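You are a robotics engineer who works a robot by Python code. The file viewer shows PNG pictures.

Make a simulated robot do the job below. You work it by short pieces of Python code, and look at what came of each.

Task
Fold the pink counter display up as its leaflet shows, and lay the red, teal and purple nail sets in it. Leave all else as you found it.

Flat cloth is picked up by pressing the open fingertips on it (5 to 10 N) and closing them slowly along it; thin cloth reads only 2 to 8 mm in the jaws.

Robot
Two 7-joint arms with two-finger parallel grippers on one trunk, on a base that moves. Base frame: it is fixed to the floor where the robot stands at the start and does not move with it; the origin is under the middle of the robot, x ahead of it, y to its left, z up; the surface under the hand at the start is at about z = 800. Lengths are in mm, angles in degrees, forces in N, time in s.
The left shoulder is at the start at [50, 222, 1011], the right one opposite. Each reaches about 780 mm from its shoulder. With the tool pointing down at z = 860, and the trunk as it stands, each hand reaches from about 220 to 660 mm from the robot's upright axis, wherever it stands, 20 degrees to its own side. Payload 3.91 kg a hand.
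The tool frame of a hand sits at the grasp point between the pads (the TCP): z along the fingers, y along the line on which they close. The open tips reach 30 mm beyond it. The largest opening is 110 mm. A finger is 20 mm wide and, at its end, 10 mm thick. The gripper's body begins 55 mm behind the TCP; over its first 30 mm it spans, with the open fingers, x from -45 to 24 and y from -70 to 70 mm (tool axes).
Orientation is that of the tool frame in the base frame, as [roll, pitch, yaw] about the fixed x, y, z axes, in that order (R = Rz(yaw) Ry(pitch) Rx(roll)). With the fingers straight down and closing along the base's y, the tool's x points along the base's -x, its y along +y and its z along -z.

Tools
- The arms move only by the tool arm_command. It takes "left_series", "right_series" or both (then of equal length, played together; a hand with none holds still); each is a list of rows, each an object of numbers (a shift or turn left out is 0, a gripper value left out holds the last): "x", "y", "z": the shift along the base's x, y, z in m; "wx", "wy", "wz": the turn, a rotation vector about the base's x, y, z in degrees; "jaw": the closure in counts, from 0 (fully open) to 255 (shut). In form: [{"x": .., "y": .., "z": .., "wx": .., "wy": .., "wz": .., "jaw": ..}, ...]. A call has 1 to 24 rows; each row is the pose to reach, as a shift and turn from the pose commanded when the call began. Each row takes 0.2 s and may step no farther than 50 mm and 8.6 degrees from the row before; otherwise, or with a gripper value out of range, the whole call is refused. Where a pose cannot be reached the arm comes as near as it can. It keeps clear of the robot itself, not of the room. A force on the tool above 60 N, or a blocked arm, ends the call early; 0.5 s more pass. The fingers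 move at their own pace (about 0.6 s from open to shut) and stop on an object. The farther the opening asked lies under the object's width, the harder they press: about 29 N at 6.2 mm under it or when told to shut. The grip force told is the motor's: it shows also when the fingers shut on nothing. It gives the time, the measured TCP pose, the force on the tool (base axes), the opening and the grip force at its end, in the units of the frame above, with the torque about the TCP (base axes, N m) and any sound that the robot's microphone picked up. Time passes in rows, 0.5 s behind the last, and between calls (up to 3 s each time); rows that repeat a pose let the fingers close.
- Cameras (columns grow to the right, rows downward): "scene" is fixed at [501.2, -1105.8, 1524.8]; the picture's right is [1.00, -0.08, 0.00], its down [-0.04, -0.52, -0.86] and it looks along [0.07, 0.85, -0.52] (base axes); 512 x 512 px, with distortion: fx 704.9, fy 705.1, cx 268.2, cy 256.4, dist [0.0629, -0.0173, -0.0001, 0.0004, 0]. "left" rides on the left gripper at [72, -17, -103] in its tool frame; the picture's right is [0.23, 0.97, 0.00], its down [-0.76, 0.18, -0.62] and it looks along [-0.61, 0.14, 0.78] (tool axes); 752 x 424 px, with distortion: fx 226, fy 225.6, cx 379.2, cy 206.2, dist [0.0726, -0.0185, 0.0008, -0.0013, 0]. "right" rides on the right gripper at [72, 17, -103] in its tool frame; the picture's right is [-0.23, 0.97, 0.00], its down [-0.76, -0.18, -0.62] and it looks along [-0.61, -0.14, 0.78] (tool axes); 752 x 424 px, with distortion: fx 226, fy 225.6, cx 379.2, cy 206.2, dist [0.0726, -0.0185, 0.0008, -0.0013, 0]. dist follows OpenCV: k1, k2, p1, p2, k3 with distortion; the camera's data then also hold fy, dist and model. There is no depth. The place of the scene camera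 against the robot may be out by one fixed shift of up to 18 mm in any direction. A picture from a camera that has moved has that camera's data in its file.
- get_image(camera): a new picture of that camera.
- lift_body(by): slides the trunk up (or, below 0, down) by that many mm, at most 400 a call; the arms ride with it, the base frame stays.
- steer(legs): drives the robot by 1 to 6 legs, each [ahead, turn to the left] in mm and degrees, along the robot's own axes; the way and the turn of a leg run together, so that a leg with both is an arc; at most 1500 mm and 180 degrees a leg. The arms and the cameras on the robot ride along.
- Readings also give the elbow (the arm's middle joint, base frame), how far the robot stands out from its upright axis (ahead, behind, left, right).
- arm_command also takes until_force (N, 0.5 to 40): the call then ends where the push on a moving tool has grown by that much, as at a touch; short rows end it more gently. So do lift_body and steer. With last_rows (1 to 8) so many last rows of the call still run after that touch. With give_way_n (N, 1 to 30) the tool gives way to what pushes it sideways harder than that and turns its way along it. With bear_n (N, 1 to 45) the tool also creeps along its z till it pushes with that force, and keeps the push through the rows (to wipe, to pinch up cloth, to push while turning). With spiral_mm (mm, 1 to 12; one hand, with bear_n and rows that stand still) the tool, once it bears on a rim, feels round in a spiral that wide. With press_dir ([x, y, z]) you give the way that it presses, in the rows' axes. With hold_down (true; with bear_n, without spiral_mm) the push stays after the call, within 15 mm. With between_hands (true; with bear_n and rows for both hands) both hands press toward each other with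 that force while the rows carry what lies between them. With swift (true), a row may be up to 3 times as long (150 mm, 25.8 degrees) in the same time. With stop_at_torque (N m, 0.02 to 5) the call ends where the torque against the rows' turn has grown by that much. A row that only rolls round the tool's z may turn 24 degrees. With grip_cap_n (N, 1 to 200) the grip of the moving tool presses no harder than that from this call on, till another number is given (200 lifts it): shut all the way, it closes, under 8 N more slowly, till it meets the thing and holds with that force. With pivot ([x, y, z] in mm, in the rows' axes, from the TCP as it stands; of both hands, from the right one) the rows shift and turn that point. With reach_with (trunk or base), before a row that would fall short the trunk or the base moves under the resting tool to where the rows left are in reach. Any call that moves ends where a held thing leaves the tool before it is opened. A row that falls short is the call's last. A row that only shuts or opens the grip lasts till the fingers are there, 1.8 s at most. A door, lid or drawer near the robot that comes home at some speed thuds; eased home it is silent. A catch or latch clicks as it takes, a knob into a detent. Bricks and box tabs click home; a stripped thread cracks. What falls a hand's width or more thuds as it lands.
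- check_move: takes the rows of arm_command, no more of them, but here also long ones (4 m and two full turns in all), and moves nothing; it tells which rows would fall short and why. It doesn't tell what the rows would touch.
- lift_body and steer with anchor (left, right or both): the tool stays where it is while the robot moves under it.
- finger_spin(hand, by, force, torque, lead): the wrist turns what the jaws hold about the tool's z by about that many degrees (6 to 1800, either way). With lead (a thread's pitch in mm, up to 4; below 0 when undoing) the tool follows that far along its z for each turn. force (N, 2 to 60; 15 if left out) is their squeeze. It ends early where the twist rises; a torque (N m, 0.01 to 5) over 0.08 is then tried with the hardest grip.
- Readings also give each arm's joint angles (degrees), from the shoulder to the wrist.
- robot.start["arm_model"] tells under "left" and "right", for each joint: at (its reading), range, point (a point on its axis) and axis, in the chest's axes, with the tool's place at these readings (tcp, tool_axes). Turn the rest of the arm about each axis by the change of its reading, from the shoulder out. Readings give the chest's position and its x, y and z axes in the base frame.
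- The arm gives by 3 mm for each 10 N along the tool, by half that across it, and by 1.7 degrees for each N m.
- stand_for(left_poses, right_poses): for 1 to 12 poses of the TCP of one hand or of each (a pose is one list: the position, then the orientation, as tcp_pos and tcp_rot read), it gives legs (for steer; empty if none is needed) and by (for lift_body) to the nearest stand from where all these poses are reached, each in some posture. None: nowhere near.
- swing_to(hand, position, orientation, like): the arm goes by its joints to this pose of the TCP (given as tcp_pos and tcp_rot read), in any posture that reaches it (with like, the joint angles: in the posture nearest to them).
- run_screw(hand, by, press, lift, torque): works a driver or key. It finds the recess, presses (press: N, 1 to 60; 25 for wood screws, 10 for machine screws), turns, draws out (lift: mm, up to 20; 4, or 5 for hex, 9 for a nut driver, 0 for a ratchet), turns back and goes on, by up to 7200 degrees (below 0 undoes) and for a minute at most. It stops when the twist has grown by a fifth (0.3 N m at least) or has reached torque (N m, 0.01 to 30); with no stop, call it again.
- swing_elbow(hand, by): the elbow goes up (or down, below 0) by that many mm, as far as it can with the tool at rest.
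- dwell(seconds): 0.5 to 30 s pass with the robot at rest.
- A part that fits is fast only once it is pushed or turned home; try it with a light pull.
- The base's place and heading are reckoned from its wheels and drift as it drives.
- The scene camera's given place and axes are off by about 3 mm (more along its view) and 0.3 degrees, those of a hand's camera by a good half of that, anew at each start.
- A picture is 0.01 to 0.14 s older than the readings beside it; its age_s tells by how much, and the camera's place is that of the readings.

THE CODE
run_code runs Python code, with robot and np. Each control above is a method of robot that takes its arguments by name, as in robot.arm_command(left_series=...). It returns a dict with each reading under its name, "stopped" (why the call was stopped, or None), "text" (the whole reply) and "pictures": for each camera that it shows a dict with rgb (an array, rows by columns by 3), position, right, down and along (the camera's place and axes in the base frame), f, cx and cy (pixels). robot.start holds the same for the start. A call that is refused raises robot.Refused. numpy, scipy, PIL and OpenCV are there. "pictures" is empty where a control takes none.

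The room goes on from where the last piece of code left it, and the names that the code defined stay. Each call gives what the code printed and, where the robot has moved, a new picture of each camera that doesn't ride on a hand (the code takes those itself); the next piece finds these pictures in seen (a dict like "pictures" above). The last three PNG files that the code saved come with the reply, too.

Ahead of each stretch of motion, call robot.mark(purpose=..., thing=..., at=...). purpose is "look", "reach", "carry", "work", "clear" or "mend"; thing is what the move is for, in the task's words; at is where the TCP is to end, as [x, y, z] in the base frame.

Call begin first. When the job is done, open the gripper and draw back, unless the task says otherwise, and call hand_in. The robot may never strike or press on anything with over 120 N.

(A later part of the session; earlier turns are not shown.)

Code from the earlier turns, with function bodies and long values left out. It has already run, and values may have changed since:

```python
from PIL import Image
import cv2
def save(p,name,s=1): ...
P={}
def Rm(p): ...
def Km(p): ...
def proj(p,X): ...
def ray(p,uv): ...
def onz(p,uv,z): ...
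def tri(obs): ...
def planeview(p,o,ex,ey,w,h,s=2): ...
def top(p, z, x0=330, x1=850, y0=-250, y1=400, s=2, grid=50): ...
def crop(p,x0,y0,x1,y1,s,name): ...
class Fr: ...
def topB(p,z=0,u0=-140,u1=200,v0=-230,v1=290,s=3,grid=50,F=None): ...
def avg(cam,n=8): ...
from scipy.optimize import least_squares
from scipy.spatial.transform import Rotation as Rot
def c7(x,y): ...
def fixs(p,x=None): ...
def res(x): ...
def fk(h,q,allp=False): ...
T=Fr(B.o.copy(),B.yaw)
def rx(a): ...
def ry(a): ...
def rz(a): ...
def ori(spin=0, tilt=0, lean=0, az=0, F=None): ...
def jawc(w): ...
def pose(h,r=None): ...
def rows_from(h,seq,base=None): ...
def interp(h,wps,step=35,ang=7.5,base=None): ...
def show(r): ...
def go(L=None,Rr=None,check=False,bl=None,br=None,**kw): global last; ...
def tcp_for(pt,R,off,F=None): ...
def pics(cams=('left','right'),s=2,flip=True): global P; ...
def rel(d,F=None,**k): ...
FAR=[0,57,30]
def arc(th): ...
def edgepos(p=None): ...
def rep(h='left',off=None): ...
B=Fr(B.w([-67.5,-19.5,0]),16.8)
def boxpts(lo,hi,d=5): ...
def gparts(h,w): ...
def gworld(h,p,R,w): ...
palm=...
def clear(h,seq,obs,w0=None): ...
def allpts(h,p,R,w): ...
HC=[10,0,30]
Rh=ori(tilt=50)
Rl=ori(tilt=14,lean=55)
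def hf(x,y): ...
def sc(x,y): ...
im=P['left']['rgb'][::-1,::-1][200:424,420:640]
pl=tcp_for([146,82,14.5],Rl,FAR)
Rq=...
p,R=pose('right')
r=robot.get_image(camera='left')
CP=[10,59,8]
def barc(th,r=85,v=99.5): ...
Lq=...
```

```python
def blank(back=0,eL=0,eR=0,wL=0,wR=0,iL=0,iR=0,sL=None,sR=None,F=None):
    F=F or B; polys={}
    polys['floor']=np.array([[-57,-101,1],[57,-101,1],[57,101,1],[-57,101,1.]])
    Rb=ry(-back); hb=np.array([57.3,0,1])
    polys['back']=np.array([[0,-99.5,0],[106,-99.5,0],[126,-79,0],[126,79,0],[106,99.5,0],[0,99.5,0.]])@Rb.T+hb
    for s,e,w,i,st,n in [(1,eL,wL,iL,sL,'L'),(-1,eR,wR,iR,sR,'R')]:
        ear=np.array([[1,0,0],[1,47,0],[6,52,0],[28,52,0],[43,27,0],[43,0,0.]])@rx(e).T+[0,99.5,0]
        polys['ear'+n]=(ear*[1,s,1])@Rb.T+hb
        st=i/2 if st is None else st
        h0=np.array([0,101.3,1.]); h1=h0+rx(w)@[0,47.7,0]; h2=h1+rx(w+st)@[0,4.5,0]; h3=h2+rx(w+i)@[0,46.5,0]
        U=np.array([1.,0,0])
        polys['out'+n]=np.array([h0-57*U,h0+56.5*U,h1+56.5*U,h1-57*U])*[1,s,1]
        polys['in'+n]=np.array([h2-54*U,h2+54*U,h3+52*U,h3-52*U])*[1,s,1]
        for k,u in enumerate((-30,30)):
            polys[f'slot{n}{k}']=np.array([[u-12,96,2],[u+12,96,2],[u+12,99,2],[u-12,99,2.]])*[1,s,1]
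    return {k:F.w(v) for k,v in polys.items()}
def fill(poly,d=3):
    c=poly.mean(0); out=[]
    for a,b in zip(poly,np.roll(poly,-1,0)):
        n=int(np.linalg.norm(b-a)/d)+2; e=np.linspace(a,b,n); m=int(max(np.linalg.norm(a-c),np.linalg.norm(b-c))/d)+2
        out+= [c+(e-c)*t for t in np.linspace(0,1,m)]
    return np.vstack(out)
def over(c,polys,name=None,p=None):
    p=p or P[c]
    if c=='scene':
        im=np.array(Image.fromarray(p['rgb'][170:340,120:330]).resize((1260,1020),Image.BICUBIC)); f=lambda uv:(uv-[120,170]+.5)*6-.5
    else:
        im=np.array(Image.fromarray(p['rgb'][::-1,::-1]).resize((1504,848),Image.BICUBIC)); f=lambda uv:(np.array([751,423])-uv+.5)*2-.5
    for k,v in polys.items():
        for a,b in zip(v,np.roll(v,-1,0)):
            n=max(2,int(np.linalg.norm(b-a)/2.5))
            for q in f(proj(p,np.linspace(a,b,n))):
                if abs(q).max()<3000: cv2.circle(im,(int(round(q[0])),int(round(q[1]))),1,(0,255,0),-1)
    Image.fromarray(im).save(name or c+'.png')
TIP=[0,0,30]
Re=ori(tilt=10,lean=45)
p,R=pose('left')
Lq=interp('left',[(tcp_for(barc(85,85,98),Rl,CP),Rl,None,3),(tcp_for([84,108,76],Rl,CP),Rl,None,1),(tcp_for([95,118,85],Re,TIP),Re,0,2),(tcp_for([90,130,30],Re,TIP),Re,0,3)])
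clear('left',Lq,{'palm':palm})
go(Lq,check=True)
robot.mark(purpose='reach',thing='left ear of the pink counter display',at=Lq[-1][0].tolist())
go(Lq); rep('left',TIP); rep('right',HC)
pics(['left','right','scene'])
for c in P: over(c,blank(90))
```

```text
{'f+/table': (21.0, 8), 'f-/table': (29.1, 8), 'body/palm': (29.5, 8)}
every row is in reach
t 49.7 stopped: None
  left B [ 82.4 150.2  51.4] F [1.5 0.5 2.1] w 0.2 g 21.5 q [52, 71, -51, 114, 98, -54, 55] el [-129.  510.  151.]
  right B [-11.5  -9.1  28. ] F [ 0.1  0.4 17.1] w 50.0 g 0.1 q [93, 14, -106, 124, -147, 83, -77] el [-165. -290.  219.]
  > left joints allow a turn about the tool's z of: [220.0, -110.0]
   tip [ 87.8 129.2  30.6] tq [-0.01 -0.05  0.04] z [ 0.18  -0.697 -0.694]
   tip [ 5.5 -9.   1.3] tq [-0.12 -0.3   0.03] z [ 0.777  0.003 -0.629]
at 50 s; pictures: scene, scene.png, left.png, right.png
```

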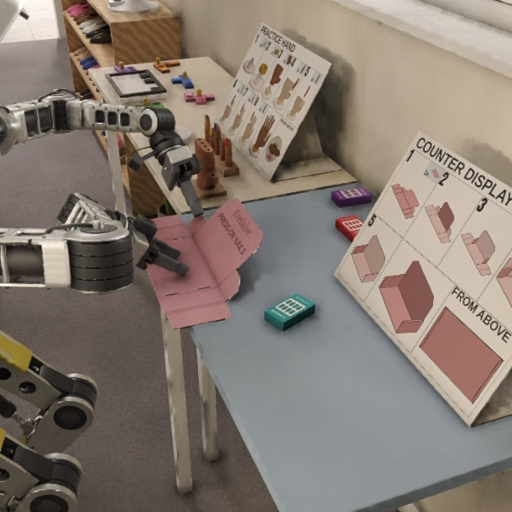

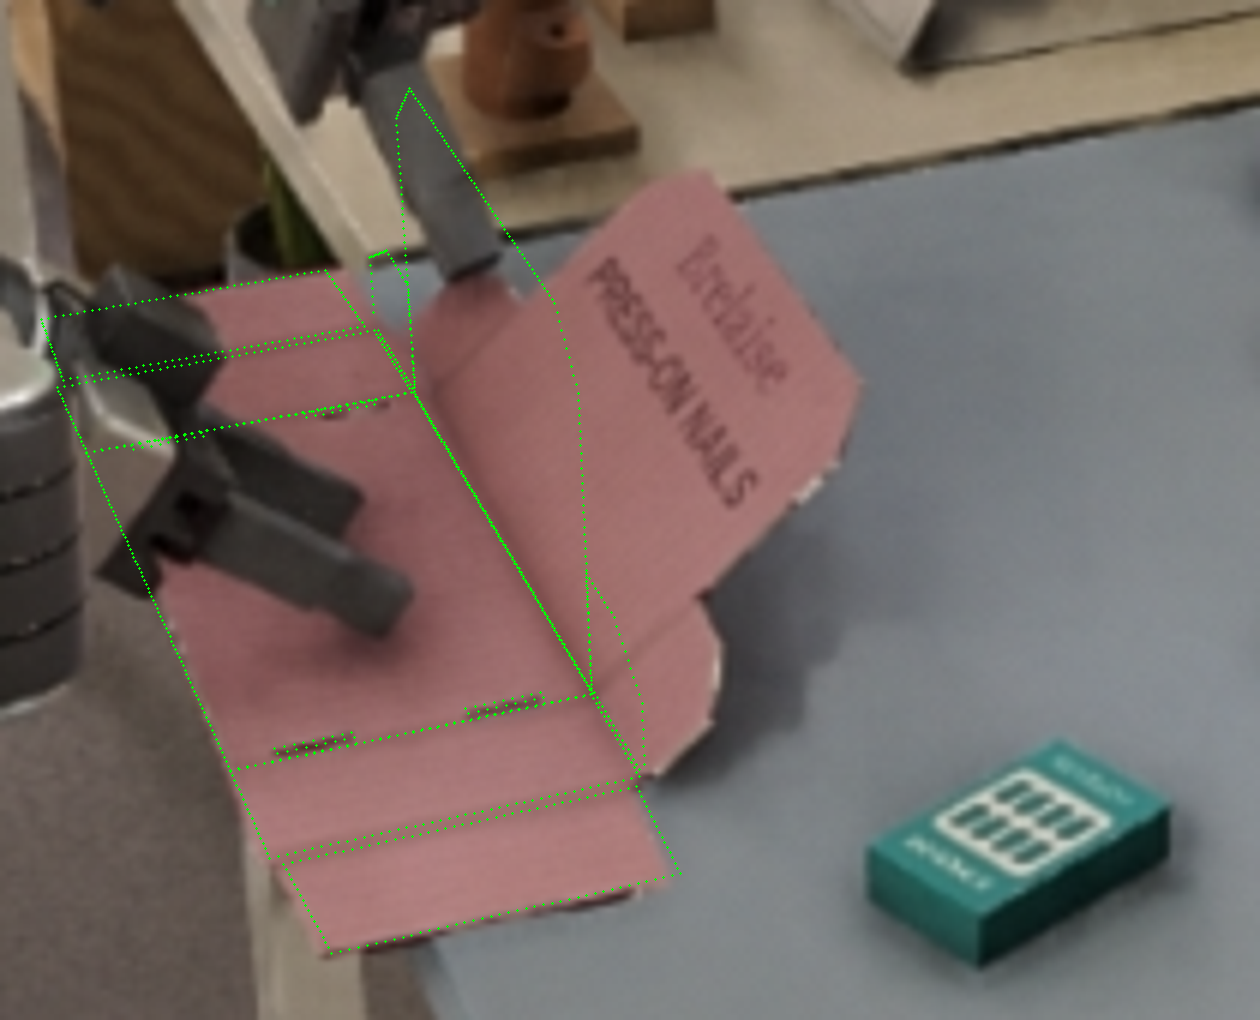

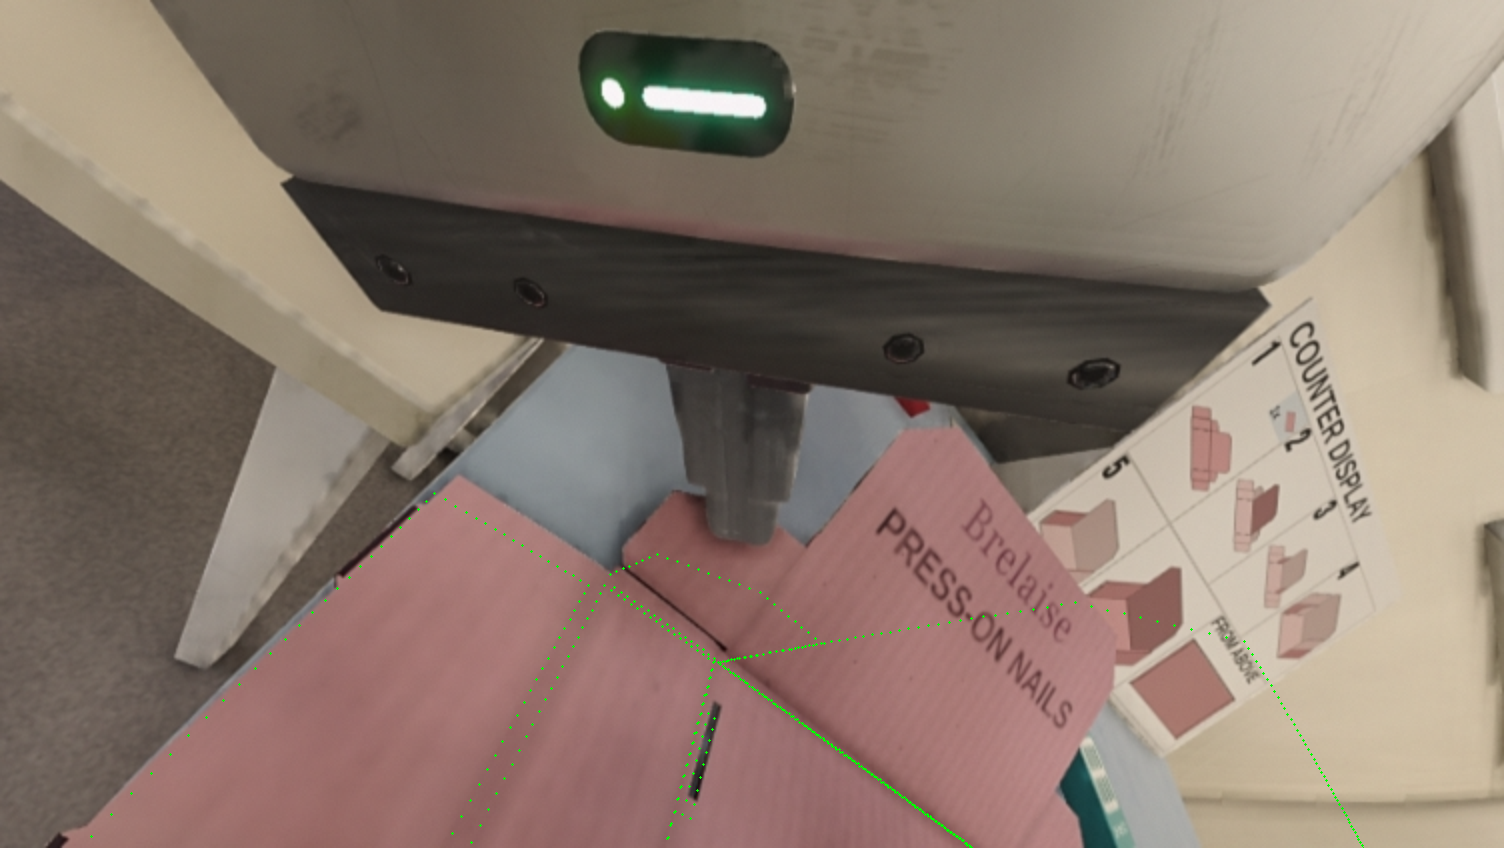

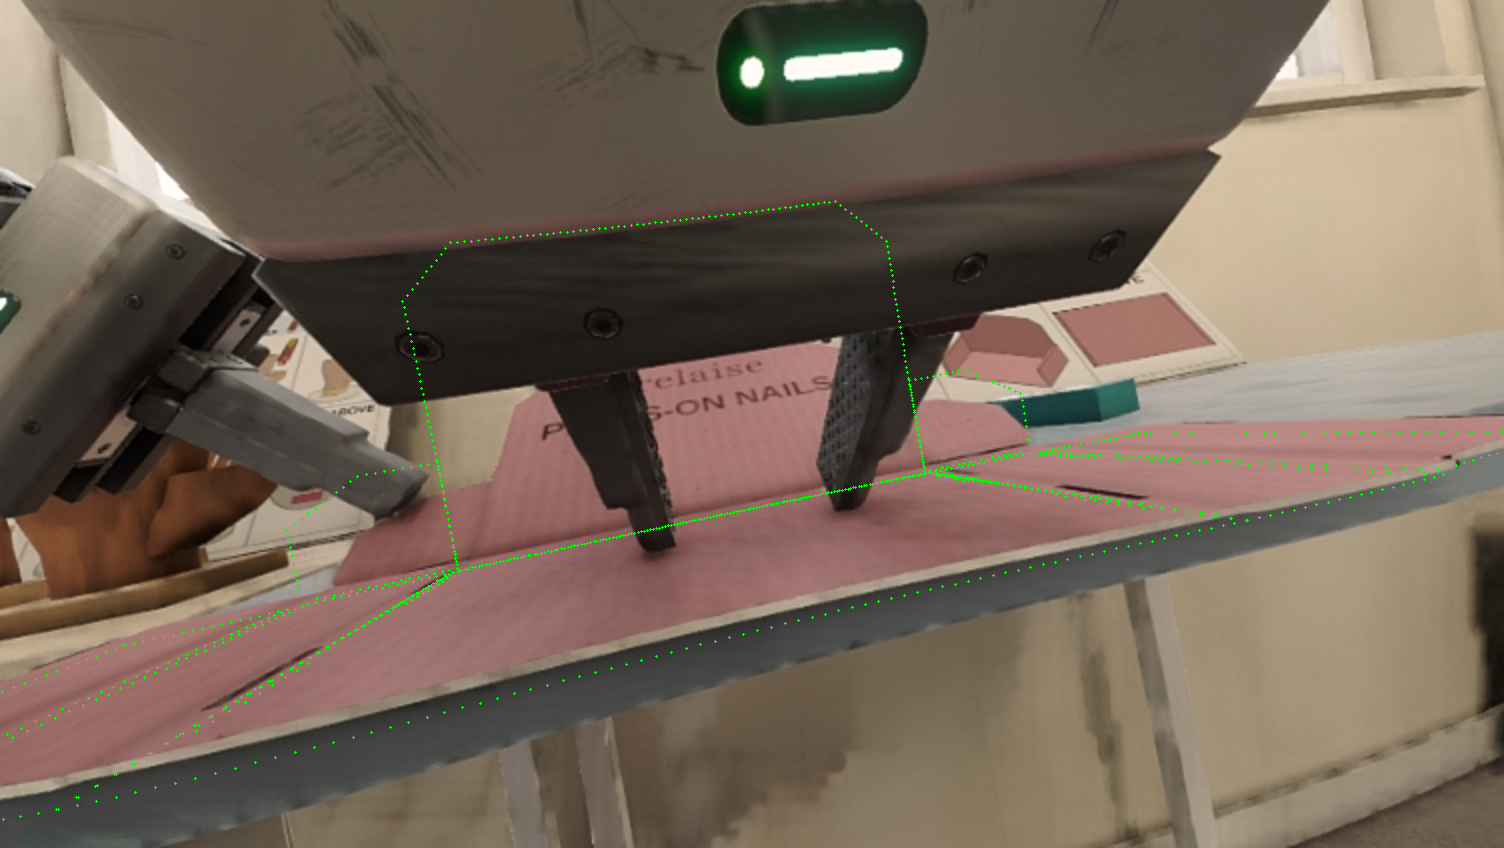

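```python
def sc2(x,y): return ((x+.5)/6-.5+120,(y+.5)/6-.5+170)
for a,b in [((905,432),(655,185)),((957,427),(703,170))]:
    X,e=tri([(P['left'],hf(*a)),(P['scene'],sc2(*b))]); x=B.l(X); print(x.round(1),e,np.degrees(np.arctan2(x[2]-1,x[0]-59)))
Lq=interp('left',[(tcp_for([88,134,66],Re,TIP),Re,0,4)])
robot.mark(purpose='mend',thing='back panel of the pink counter display',at=Lq[-1][0].tolist())
go(Lq); rep('left',TIP); rep('right',HC)
pics(['left','right','scene'])
for c in P: over(c,blank(60))
```

```text
[144.5  91.6  69.6] [0.2, 0.0] 38.713947070386865
[156.5  74.   82.4] [1.1, 0.4] 39.85677141347176
t 51.5 stopped: None
  left B [ 82.8 154.4  86.8] F [0.  0.  0.4] w 0.2 g 21.2 q [56, 71, -48, 114, 101, -60, 57] el [-123.  504.  158.]
  right B [-11.5  -9.1  28. ] F [-0.  -0.4 16.5] w 50.0 g 0.1 q [93, 14, -105, 124, -147, 83, -77] el [-165. -290.  219.]
  > left joints allow a turn about the tool's z of: [230.0, -110.0]
   tip [ 88.  133.6  65.8] tq [-0.    0.03 -0.03] z [ 0.173 -0.694 -0.698]
   tip [ 5.5 -9.   1.3] tq [-0.11 -0.31 -0.01] z [ 0.777  0.003 -0.629]
at 52 s; pictures: scene, scene.png, left.png, right.png
```

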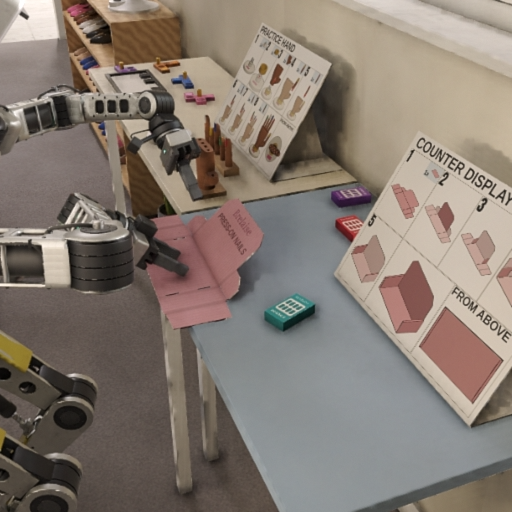

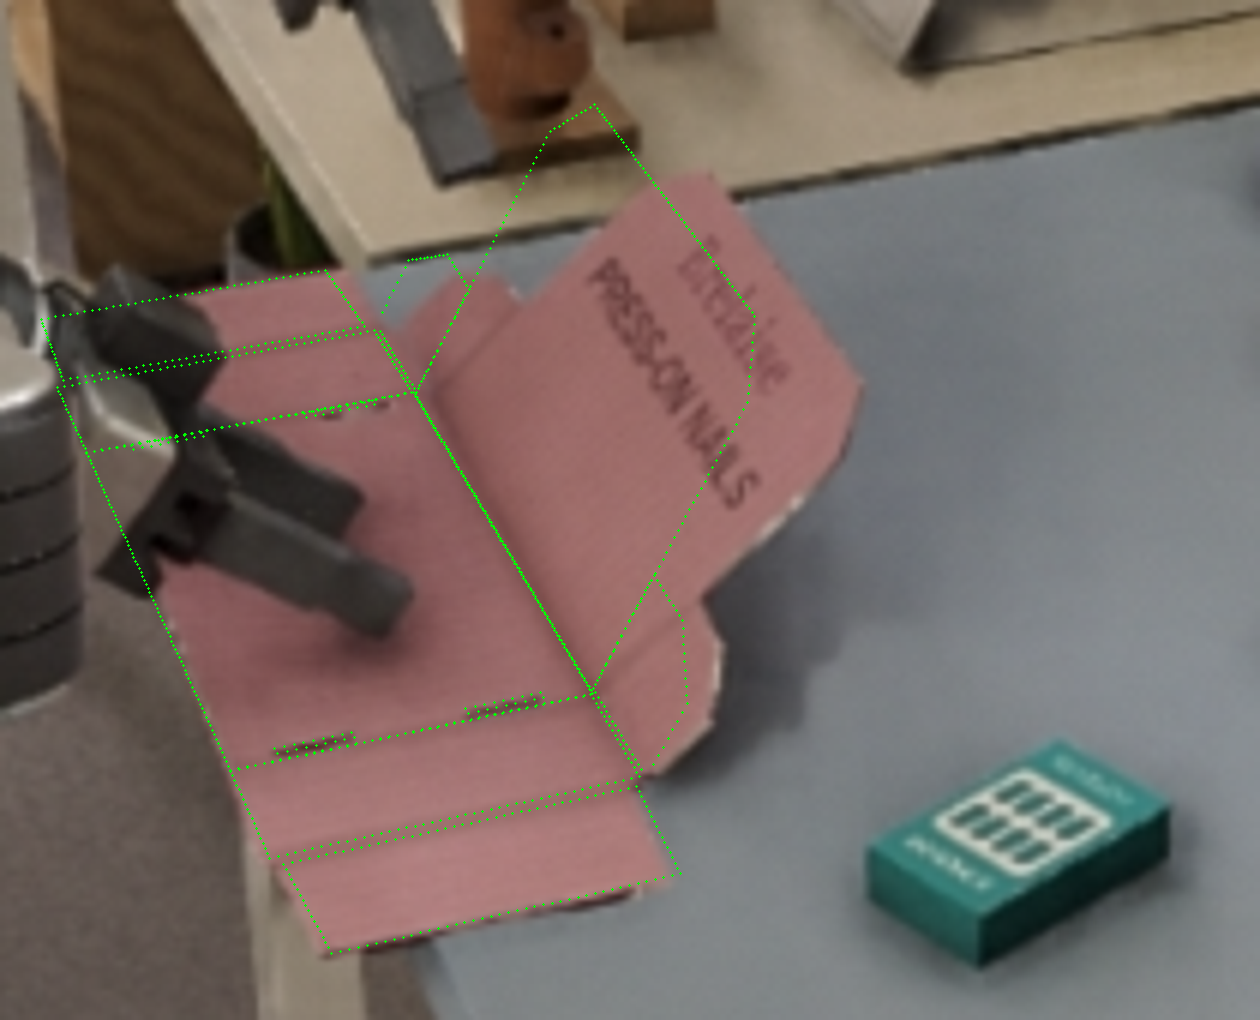

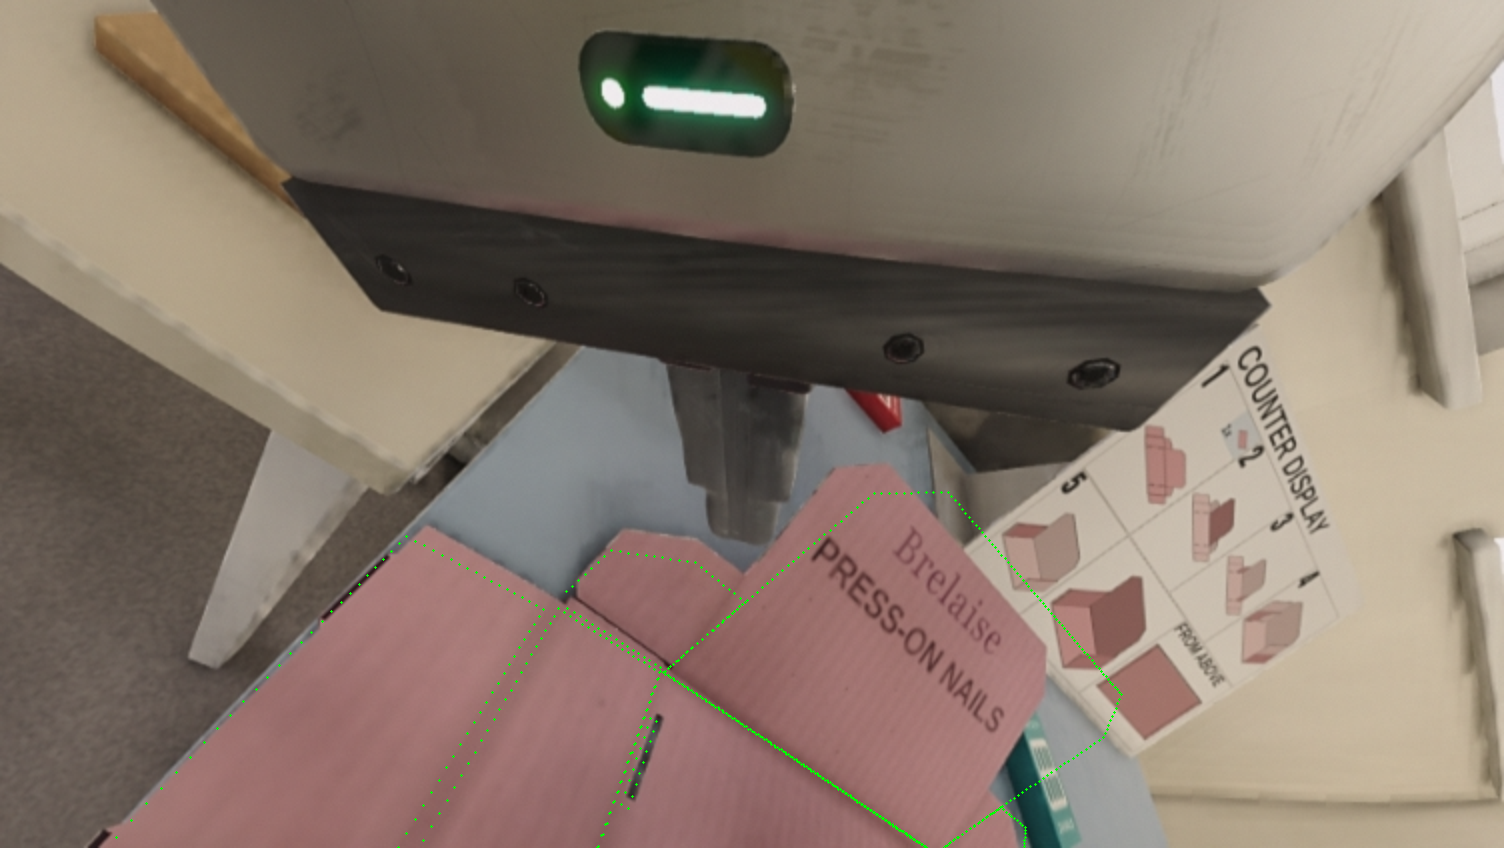

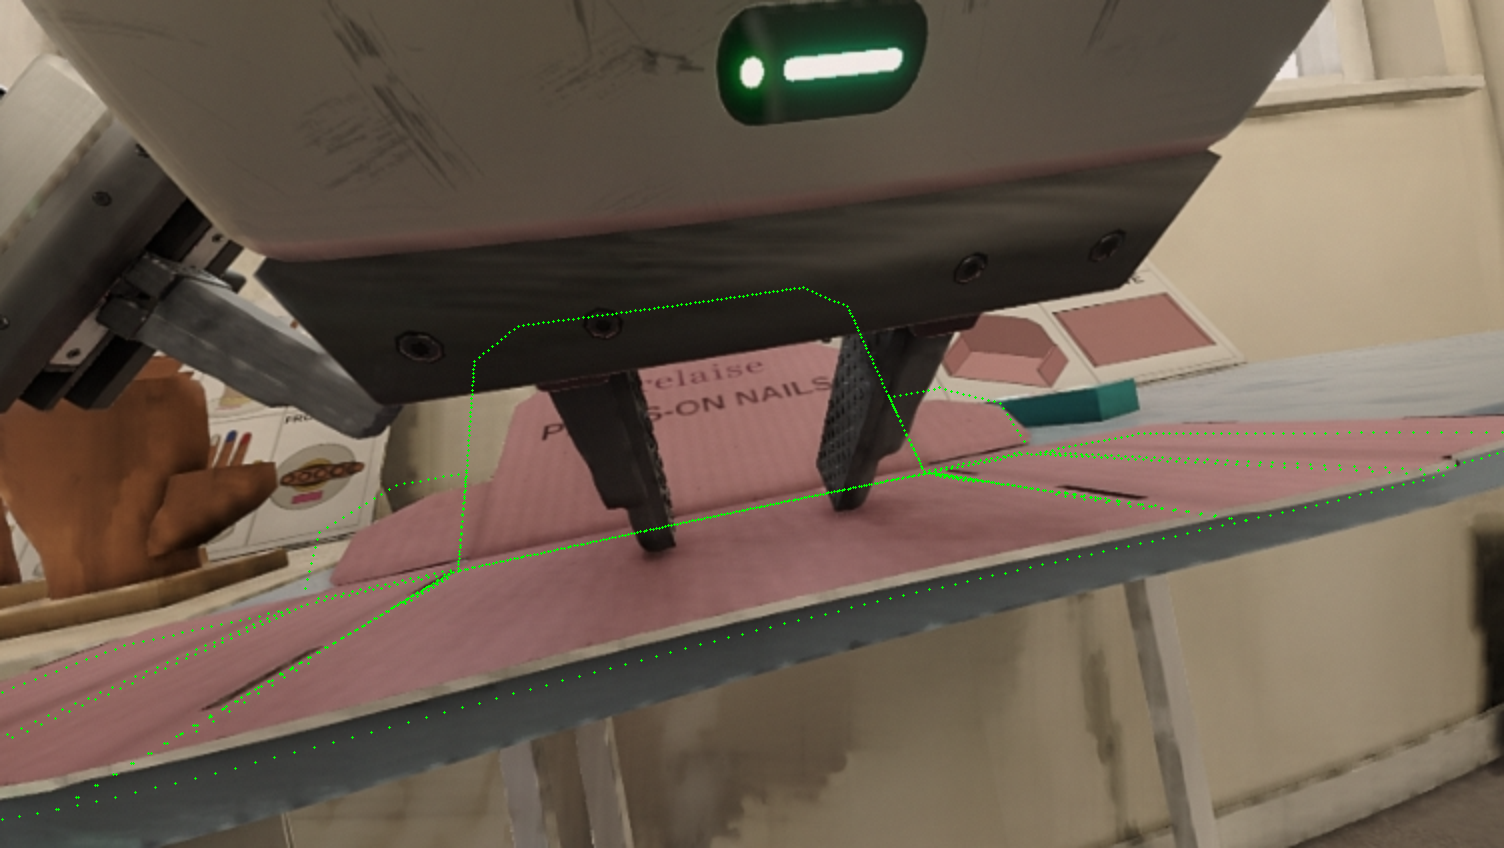

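```python
B=Fr(B.w([1.5,-2,0]),15.6)
Re=ori(tilt=12,lean=48)
CP2=[10,-13,0]
print(B.R.T@Re@(np.array(CP2)-TIP))
Lq=interp('left',[(tcp_for([115,124,56],Re,TIP),Re,None,1),(tcp_for([138,114,34],Re,TIP),Re,None,2),(tcp_for(barc(37,86,99),Re,CP2),Re,None,2)])
bp=blank(39)
clear('left',Lq,{'palm':palm,'back':fill(bp['back']),'ear':fill(bp['earL'])})
Lq+=[(tcp_for(barc(t,86,98),Re,CP2),Re,None) for t in [44,54,65,76,87,98,108,117,124,129,132,132,132,132]]
clear('left',Lq,{'palm':palm,'R':allpts('right',*pose('right'),50)})
for th in (132,136,140,144):
    bp=blank(th); print(th); clear('left',Lq[-1:],{'back':fill(bp['back']),'ear':fill(bp['earL'])}); clear('right',[pose('right')+(None,)],{'back':fill(bp['back'])})
g=gworld('left',*Lq[-1][:2],0); f=B.l(np.vstack([g['f+'],g['f-']])); f=f[f[:,1]<99.5]; print(np.degrees(np.arctan2(f[:,2]-1,f[:,0]-57)).max(), np.hypot(f[:,2]-1,f[:,0]-57).min())
go(Lq,check=True)
```

```text
[-16.01882673  11.56337699  27.90493689]
{'f+/palm': (43.7, 2), 'f+/back': (13.7, 4), 'f+/ear': (23.6, 0), 'f+/table': (15.2, 4), 'f-/back': (0.4, 4), 'f-/ear': (30.6, 1), 'f-/table': (23.9, 4), 'body/palm': (2.6, 2), 'body/ear': (40.8, 4), 'body/table': (34.8, 4)}
{'f+/palm': (43.7, 2), 'f+/table': (15.2, 4), 'f-/table': (23.9, 4), 'body/palm': (2.6, 2), 'body/table': (34.8, 4)}
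132
{'f+/back': (0.6, 0), 'f+/ear': (4.4, 0), 'f+/table': (27.4, 0), 'f-/back': (0.5, 0), 'f-/ear': (13.1, 0), 'f-/table': (36.1, 0), 'body/back': (41.5, 0)}
{'f+/back': (20.0, 0), 'f+/table': (1.4, 0), 'f-/back': (18.9, 0), 'f-/table': (1.3, 0), 'body/back': (12.8, 0)}
136
{'f+/back': (0.5, 0), 'f+/ear': (2.9, 0), 'f+/table': (27.4, 0), 'f-/back': (0.4, 0), 'f-/ear': (14.0, 0), 'f-/table': (36.1, 0), 'body/back': (43.8, 0)}
{'f+/back': (17.2, 0), 'f+/table': (1.4, 0), 'f-/back': (16.2, 0), 'f-/table': (1.3, 0), 'body/back': (9.3, 0)}
140
{'f+/back': (0.7, 0), 'f+/ear': (3.9, 0), 'f+/table': (27.4, 0), 'f-/back': (0.4, 0), 'f-/ear': (15.6, 0), 'f-/table': (36.1, 0)}
{'f+/back': (14.3, 0), 'f+/table': (1.4, 0), 'f-/back': (13.4, 0), 'f-/table': (1.3, 0), 'body/back': (0.8, 0)}
144
{'f+/back': (0.6, 0), 'f+/ear': (5.7, 0), 'f+/table': (27.4, 0), 'f-/back': (1.0, 0), 'f-/ear': (17.3, 0), 'f-/table': (36.1, 0)}
{'f+/back': (7.0, 0), 'f+/table': (1.4, 0), 'f-/back': (6.1, 0), 'f-/table': (1.3, 0), 'body/back': (1.5, 0)}
152.73726665618014 43.14711088977295
every row is in reach
at 52 s; pictures: scene
```

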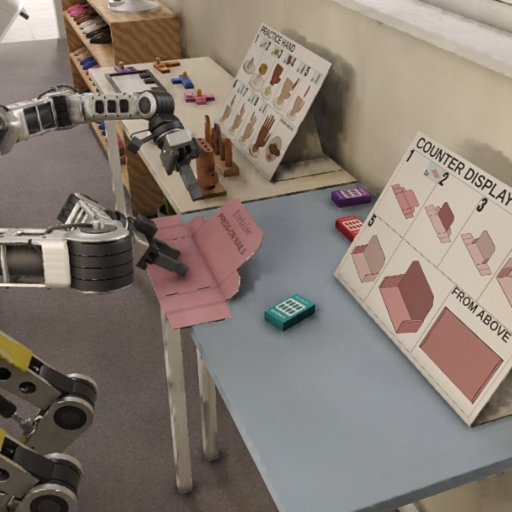

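```python
def fpts(h,p,R,w): g=gworld(h,p,R,w); return B.l(np.vstack([g['f+'],g['f-']]))
def back_pose(th,R,r,v,h='left',w=0):
    a=th-15
    for _ in range(8):
        p=tcp_for(barc(a,r,v),R,TIP); f=fpts(h,p,R,w); f=f[abs(f[:,1])<99.5]
        an=np.degrees(np.arctan2(f[:,2]-1,f[:,0]-57.3)); a+=(th-0.6-an.max())*0.9
    return p
Re=ori(tilt=14,lean=44)
Lq=interp('left',[(tcp_for([108,124,56],Re,TIP),Re,None,1),(tcp_for([122,113,30],Re,TIP),Re,None,2),(tcp_for([124,88,22],Re,TIP),Re,None,2)])
bp=blank(39)
clear('left',Lq,{'palm':palm,'back':fill(bp['back']),'ear':fill(bp['earL'])})
ths=[48,58,69,80,91,102,112,121,128,132,134,134,134,134]
Lq+=[(back_pose(t,Re,np.interp(t,[45,100,135],[72,76,85]),87),Re,None) for t in ths]
clear('left',Lq,{'palm':palm,'R':allpts('right',*pose('right'),50)})
for t,q in zip(ths[::2],Lq[5::2]):
    bp=blank(t); print(t,B.l(q[0]+Re@TIP).round(),end=' '); clear('left',[q],{'back':fill(bp['back']),'ear':fill(bp['earL'])})
go(Lq,check=True)
```

```text
{'f+/back': (5.7, 4), 'f+/ear': (15.6, 1), 'f+/table': (12.5, 4), 'f-/back': (0.6, 4), 'f-/ear': (19.9, 4), 'f-/table': (20.7, 4), 'body/palm': (17.6, 2), 'body/ear': (35.0, 4), 'body/table': (37.6, 4)}
{'f+/table': (11.0, 5), 'f-/table': (19.1, 5), 'body/palm': (17.6, 2), 'body/table': (36.0, 5)}
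48 [127.  87.  20.] {'f+/back': (14.1, 0), 'f+/ear': (20.6, 0), 'f+/table': (11.0, 0), 'f-/back': (1.3, 0), 'f-/ear': (24.6, 0), 'f-/table': (19.1, 0), 'body/back': (35.6, 0), 'body/ear': (31.6, 0), 'body/table': (36.0, 0)}
69 [110.  87.  52.] {'f+/back': (10.8, 0), 'f+/ear': (26.3, 0), 'f+/table': (42.6, 0), 'f-/back': (0.9, 0), 'f-/ear': (31.3, 0), 'body/back': (39.6, 0)}
91 [75. 87. 74.] {'f+/back': (4.6, 0), 'f+/ear': (23.3, 0), 'f-/back': (1.5, 0), 'f-/ear': (33.5, 0)}
112 [40. 87. 78.] {'f+/back': (1.1, 0), 'f+/ear': (29.9, 0), 'f-/back': (4.0, 0), 'f-/ear': (39.9, 0)}
128 [18. 87. 74.] {'f+/back': (1.4, 0), 'f+/ear': (33.8, 0), 'f-/back': (5.9, 0), 'f-/ear': (43.3, 0)}
134 [10. 87. 71.] {'f+/back': (1.6, 0), 'f+/ear': (34.4, 0), 'f-/back': (6.5, 0), 'f-/ear': (43.7, 0)}
134 [10. 87. 71.] {'f+/back': (1.6, 0), 'f+/ear': (34.4, 0), 'f-/back': (6.5, 0), 'f-/ear': (43.7, 0)}
every row is in reach
at 52 s; pictures: scene
```

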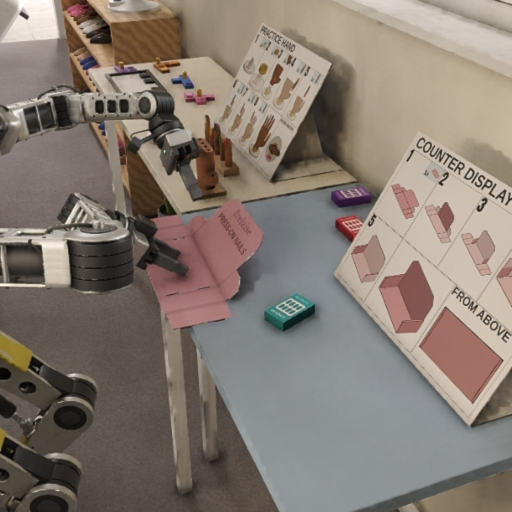

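```python
Lq=interp('left',[(tcp_for([108,124,56],Re,TIP),Re,None,1),(tcp_for([126,111,27],Re,TIP),Re,None,2),(tcp_for([129,90,18],Re,TIP),Re,None,2)])
ths=[52,61,71,81,92,103,113,121,128,132,134,134,134,134]
Lq+=[(back_pose(t,Re,np.interp(t,[45,100,135],[72,76,85]),86),Re,None) for t in ths]
clear('left',Lq,{'palm':palm})
robot.mark(purpose='work',thing='back panel of the pink counter display',at=Lq[-1][0].tolist())
go(Lq); rep('left',TIP); rep('right',HC)
pics(['left','right','scene'])
for c in P: over(c,blank(134))
```

```text
{'f+/table': (8.5, 4), 'f-/table': (16.7, 4), 'body/palm': (14.6, 2), 'body/table': (33.6, 4)}
t 55.4 stopped: None
  left B [  4.7 105.7  90.7] F [1.2 0.3 1.4] w 0.2 g 21.4 q [58, 69, -51, 133, 84, -58, 82] el [-130.  499.  157.]
  right B [-12.8  -7.5  28. ] F [-0.8  0.3 17. ] w 50.0 g 0.0 q [93, 14, -106, 124, -147, 83, -77] el [-160. -292.  219.]
  > left_mean force: [1.05, 0.12, 0.23]
  > right_mean force: [0.24, 0.02, 16.67]
  > left joints allow a turn about the tool's z of: [250.0, -90.0]
   tip [11.8 85.5 69.7] tq [-0.   -0.05  0.03] z [ 0.237 -0.674 -0.7  ]
   tip [ 4.2 -7.   1.3] tq [-0.16 -0.33 -0.01] z [ 0.777  0.019 -0.629]
at 55 s; pictures: scene, scene.png, left.png, right.png
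```

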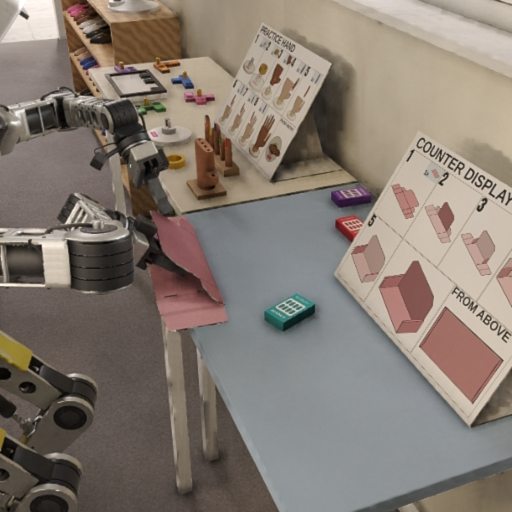

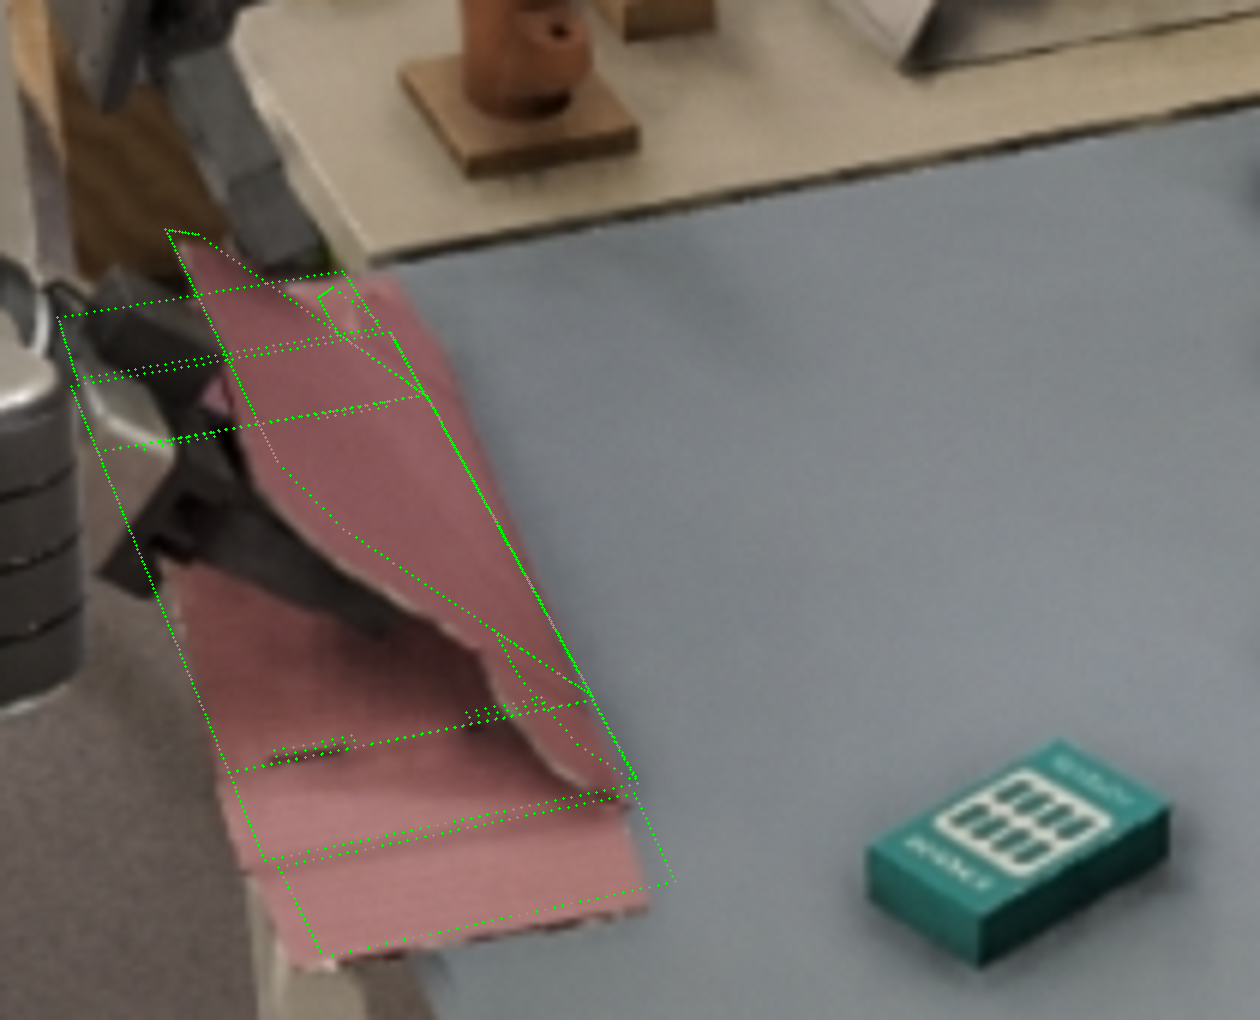

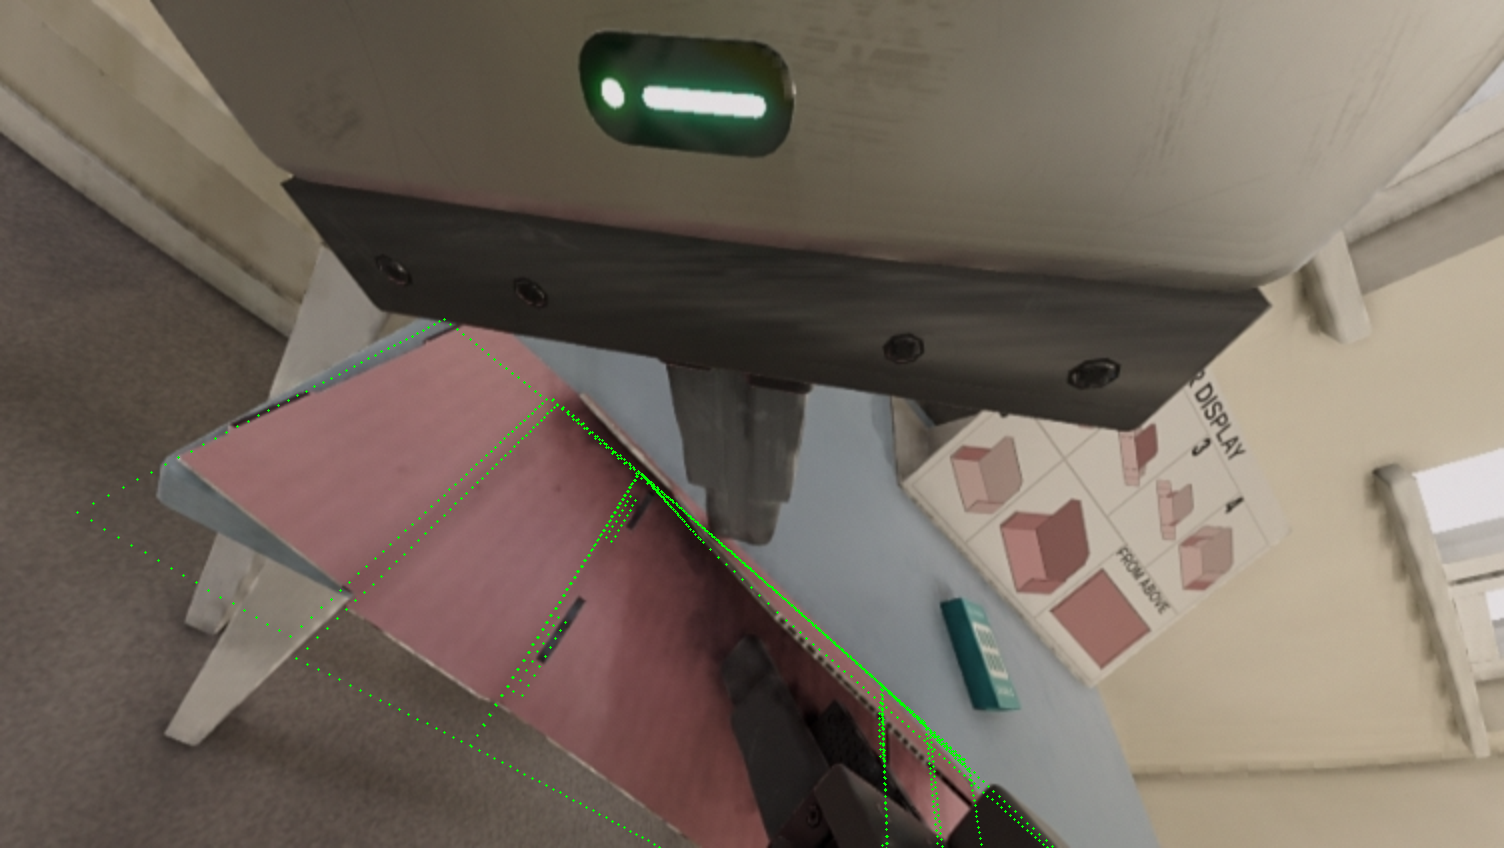

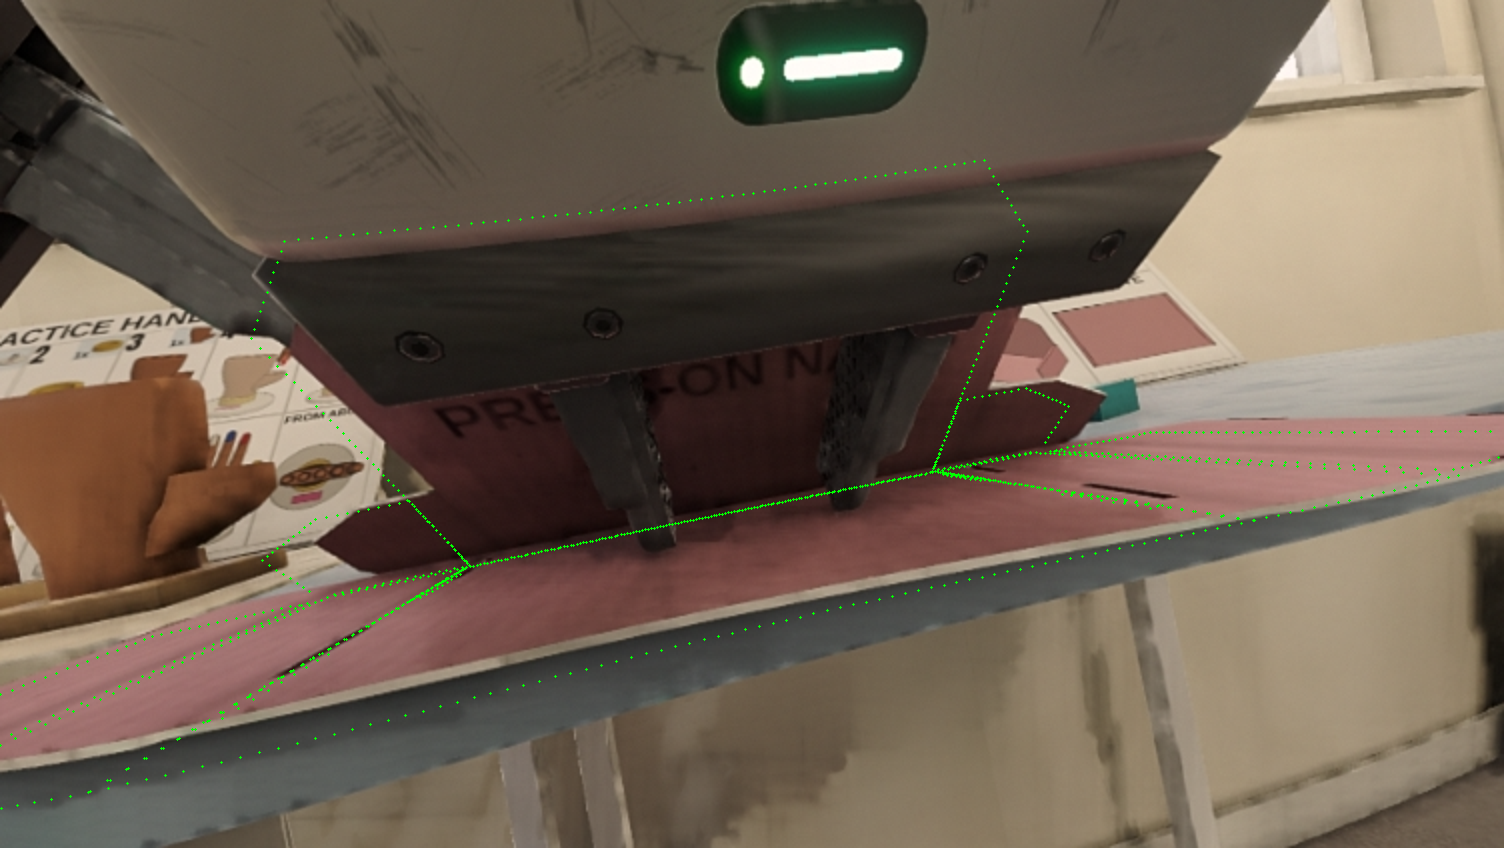

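```python
CAL={'left':np.zeros(6),'right':np.zeros(6)}
def adj(p,x):
    q=dict(p); M=Rm(p); R=Rot.from_rotvec(np.radians(x[3:])@M).as_matrix()
    q['position']=np.array(p['position'])+x[:3]@M
    for k in ['right','down','along']: q[k]=R@p[k]
    return q
def fitB(obs,apply=True):
    global B
    cams=sorted({o[0] for o in obs})
    def res(x):
        F=Fr(B.w([x[0],x[1],0]),B.yaw+x[2]); out=[]
        for c,X,uv in obs:
            i=3+6*cams.index(c); out.append((proj(adj(P[c],x[i:i+6]),F.w(X))-np.array(uv))/(0.4 if c=='scene' else 0.8))
        for j,c in enumerate(cams):
            i=3+6*j; out+= [x[i:i+3]/1.5,x[i+3:i+6]/(0.03 if c=='scene' else 0.3)]
        return np.concatenate(out)
    s=least_squares(res,np.zeros(3+6*len(cams))); x=s.x
    print('dB',x[:3].round(2),'rms',np.sqrt(np.mean(s.fun[:2*len(obs)]**2)).round(2),{c:x[3+6*j:9+6*j].round(2).tolist() for j,c in enumerate(cams)})
    if apply: B=Fr(B.w([x[0],x[1],0]),B.yaw+x[2])
    print('T',T.l(B.o).round(1),'yaw',round(B.yaw,2))
    return {c:x[3+6*j:9+6*j] for j,c in enumerate(cams)}
obs=[('left',(-42,97.5,2),hf(541,660)),('left',(-18,97.5,2),hf(582,600)),('left',(18,97.5,2),hf(630,526)),('left',(-52,200,2),hf(180,458)),('left',(-57,149,2),hf(338,601)),
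('right',(-42,97.5,2),hf(280,673)),('right',(-18,97.5,2),hf(366,630)),('right',(-42,-97.5,2),hf(1172,496)),('right',(-18,-97.5,2),hf(1087,484)),
('scene',(-52,-200,2),sc2(295,966)),('scene',(52,-200,2),sc2(648,905)),('scene',(-30,-97.5,2),sc2(305,757))]
cc=fitB(obs)
for c in P: over(c,blank(137),p=adj(P[c],cc[c]))
```

```text
dB [ 3.79 -3.48 -4.04] rms 1.97 {'left': [-1.42, -0.51, 1.09, -0.29, 0.42, -0.12], 'right': [0.43, -2.25, -0.35, -0.08, 0.06, 0.24], 'scene': [-0.79, -1.55, -0.32, 0.01, -0.0, 0.0]}
T [-101.9  -51.5    0. ] yaw 11.56
at 55 s; pictures: scene.png, left.png, right.png
```

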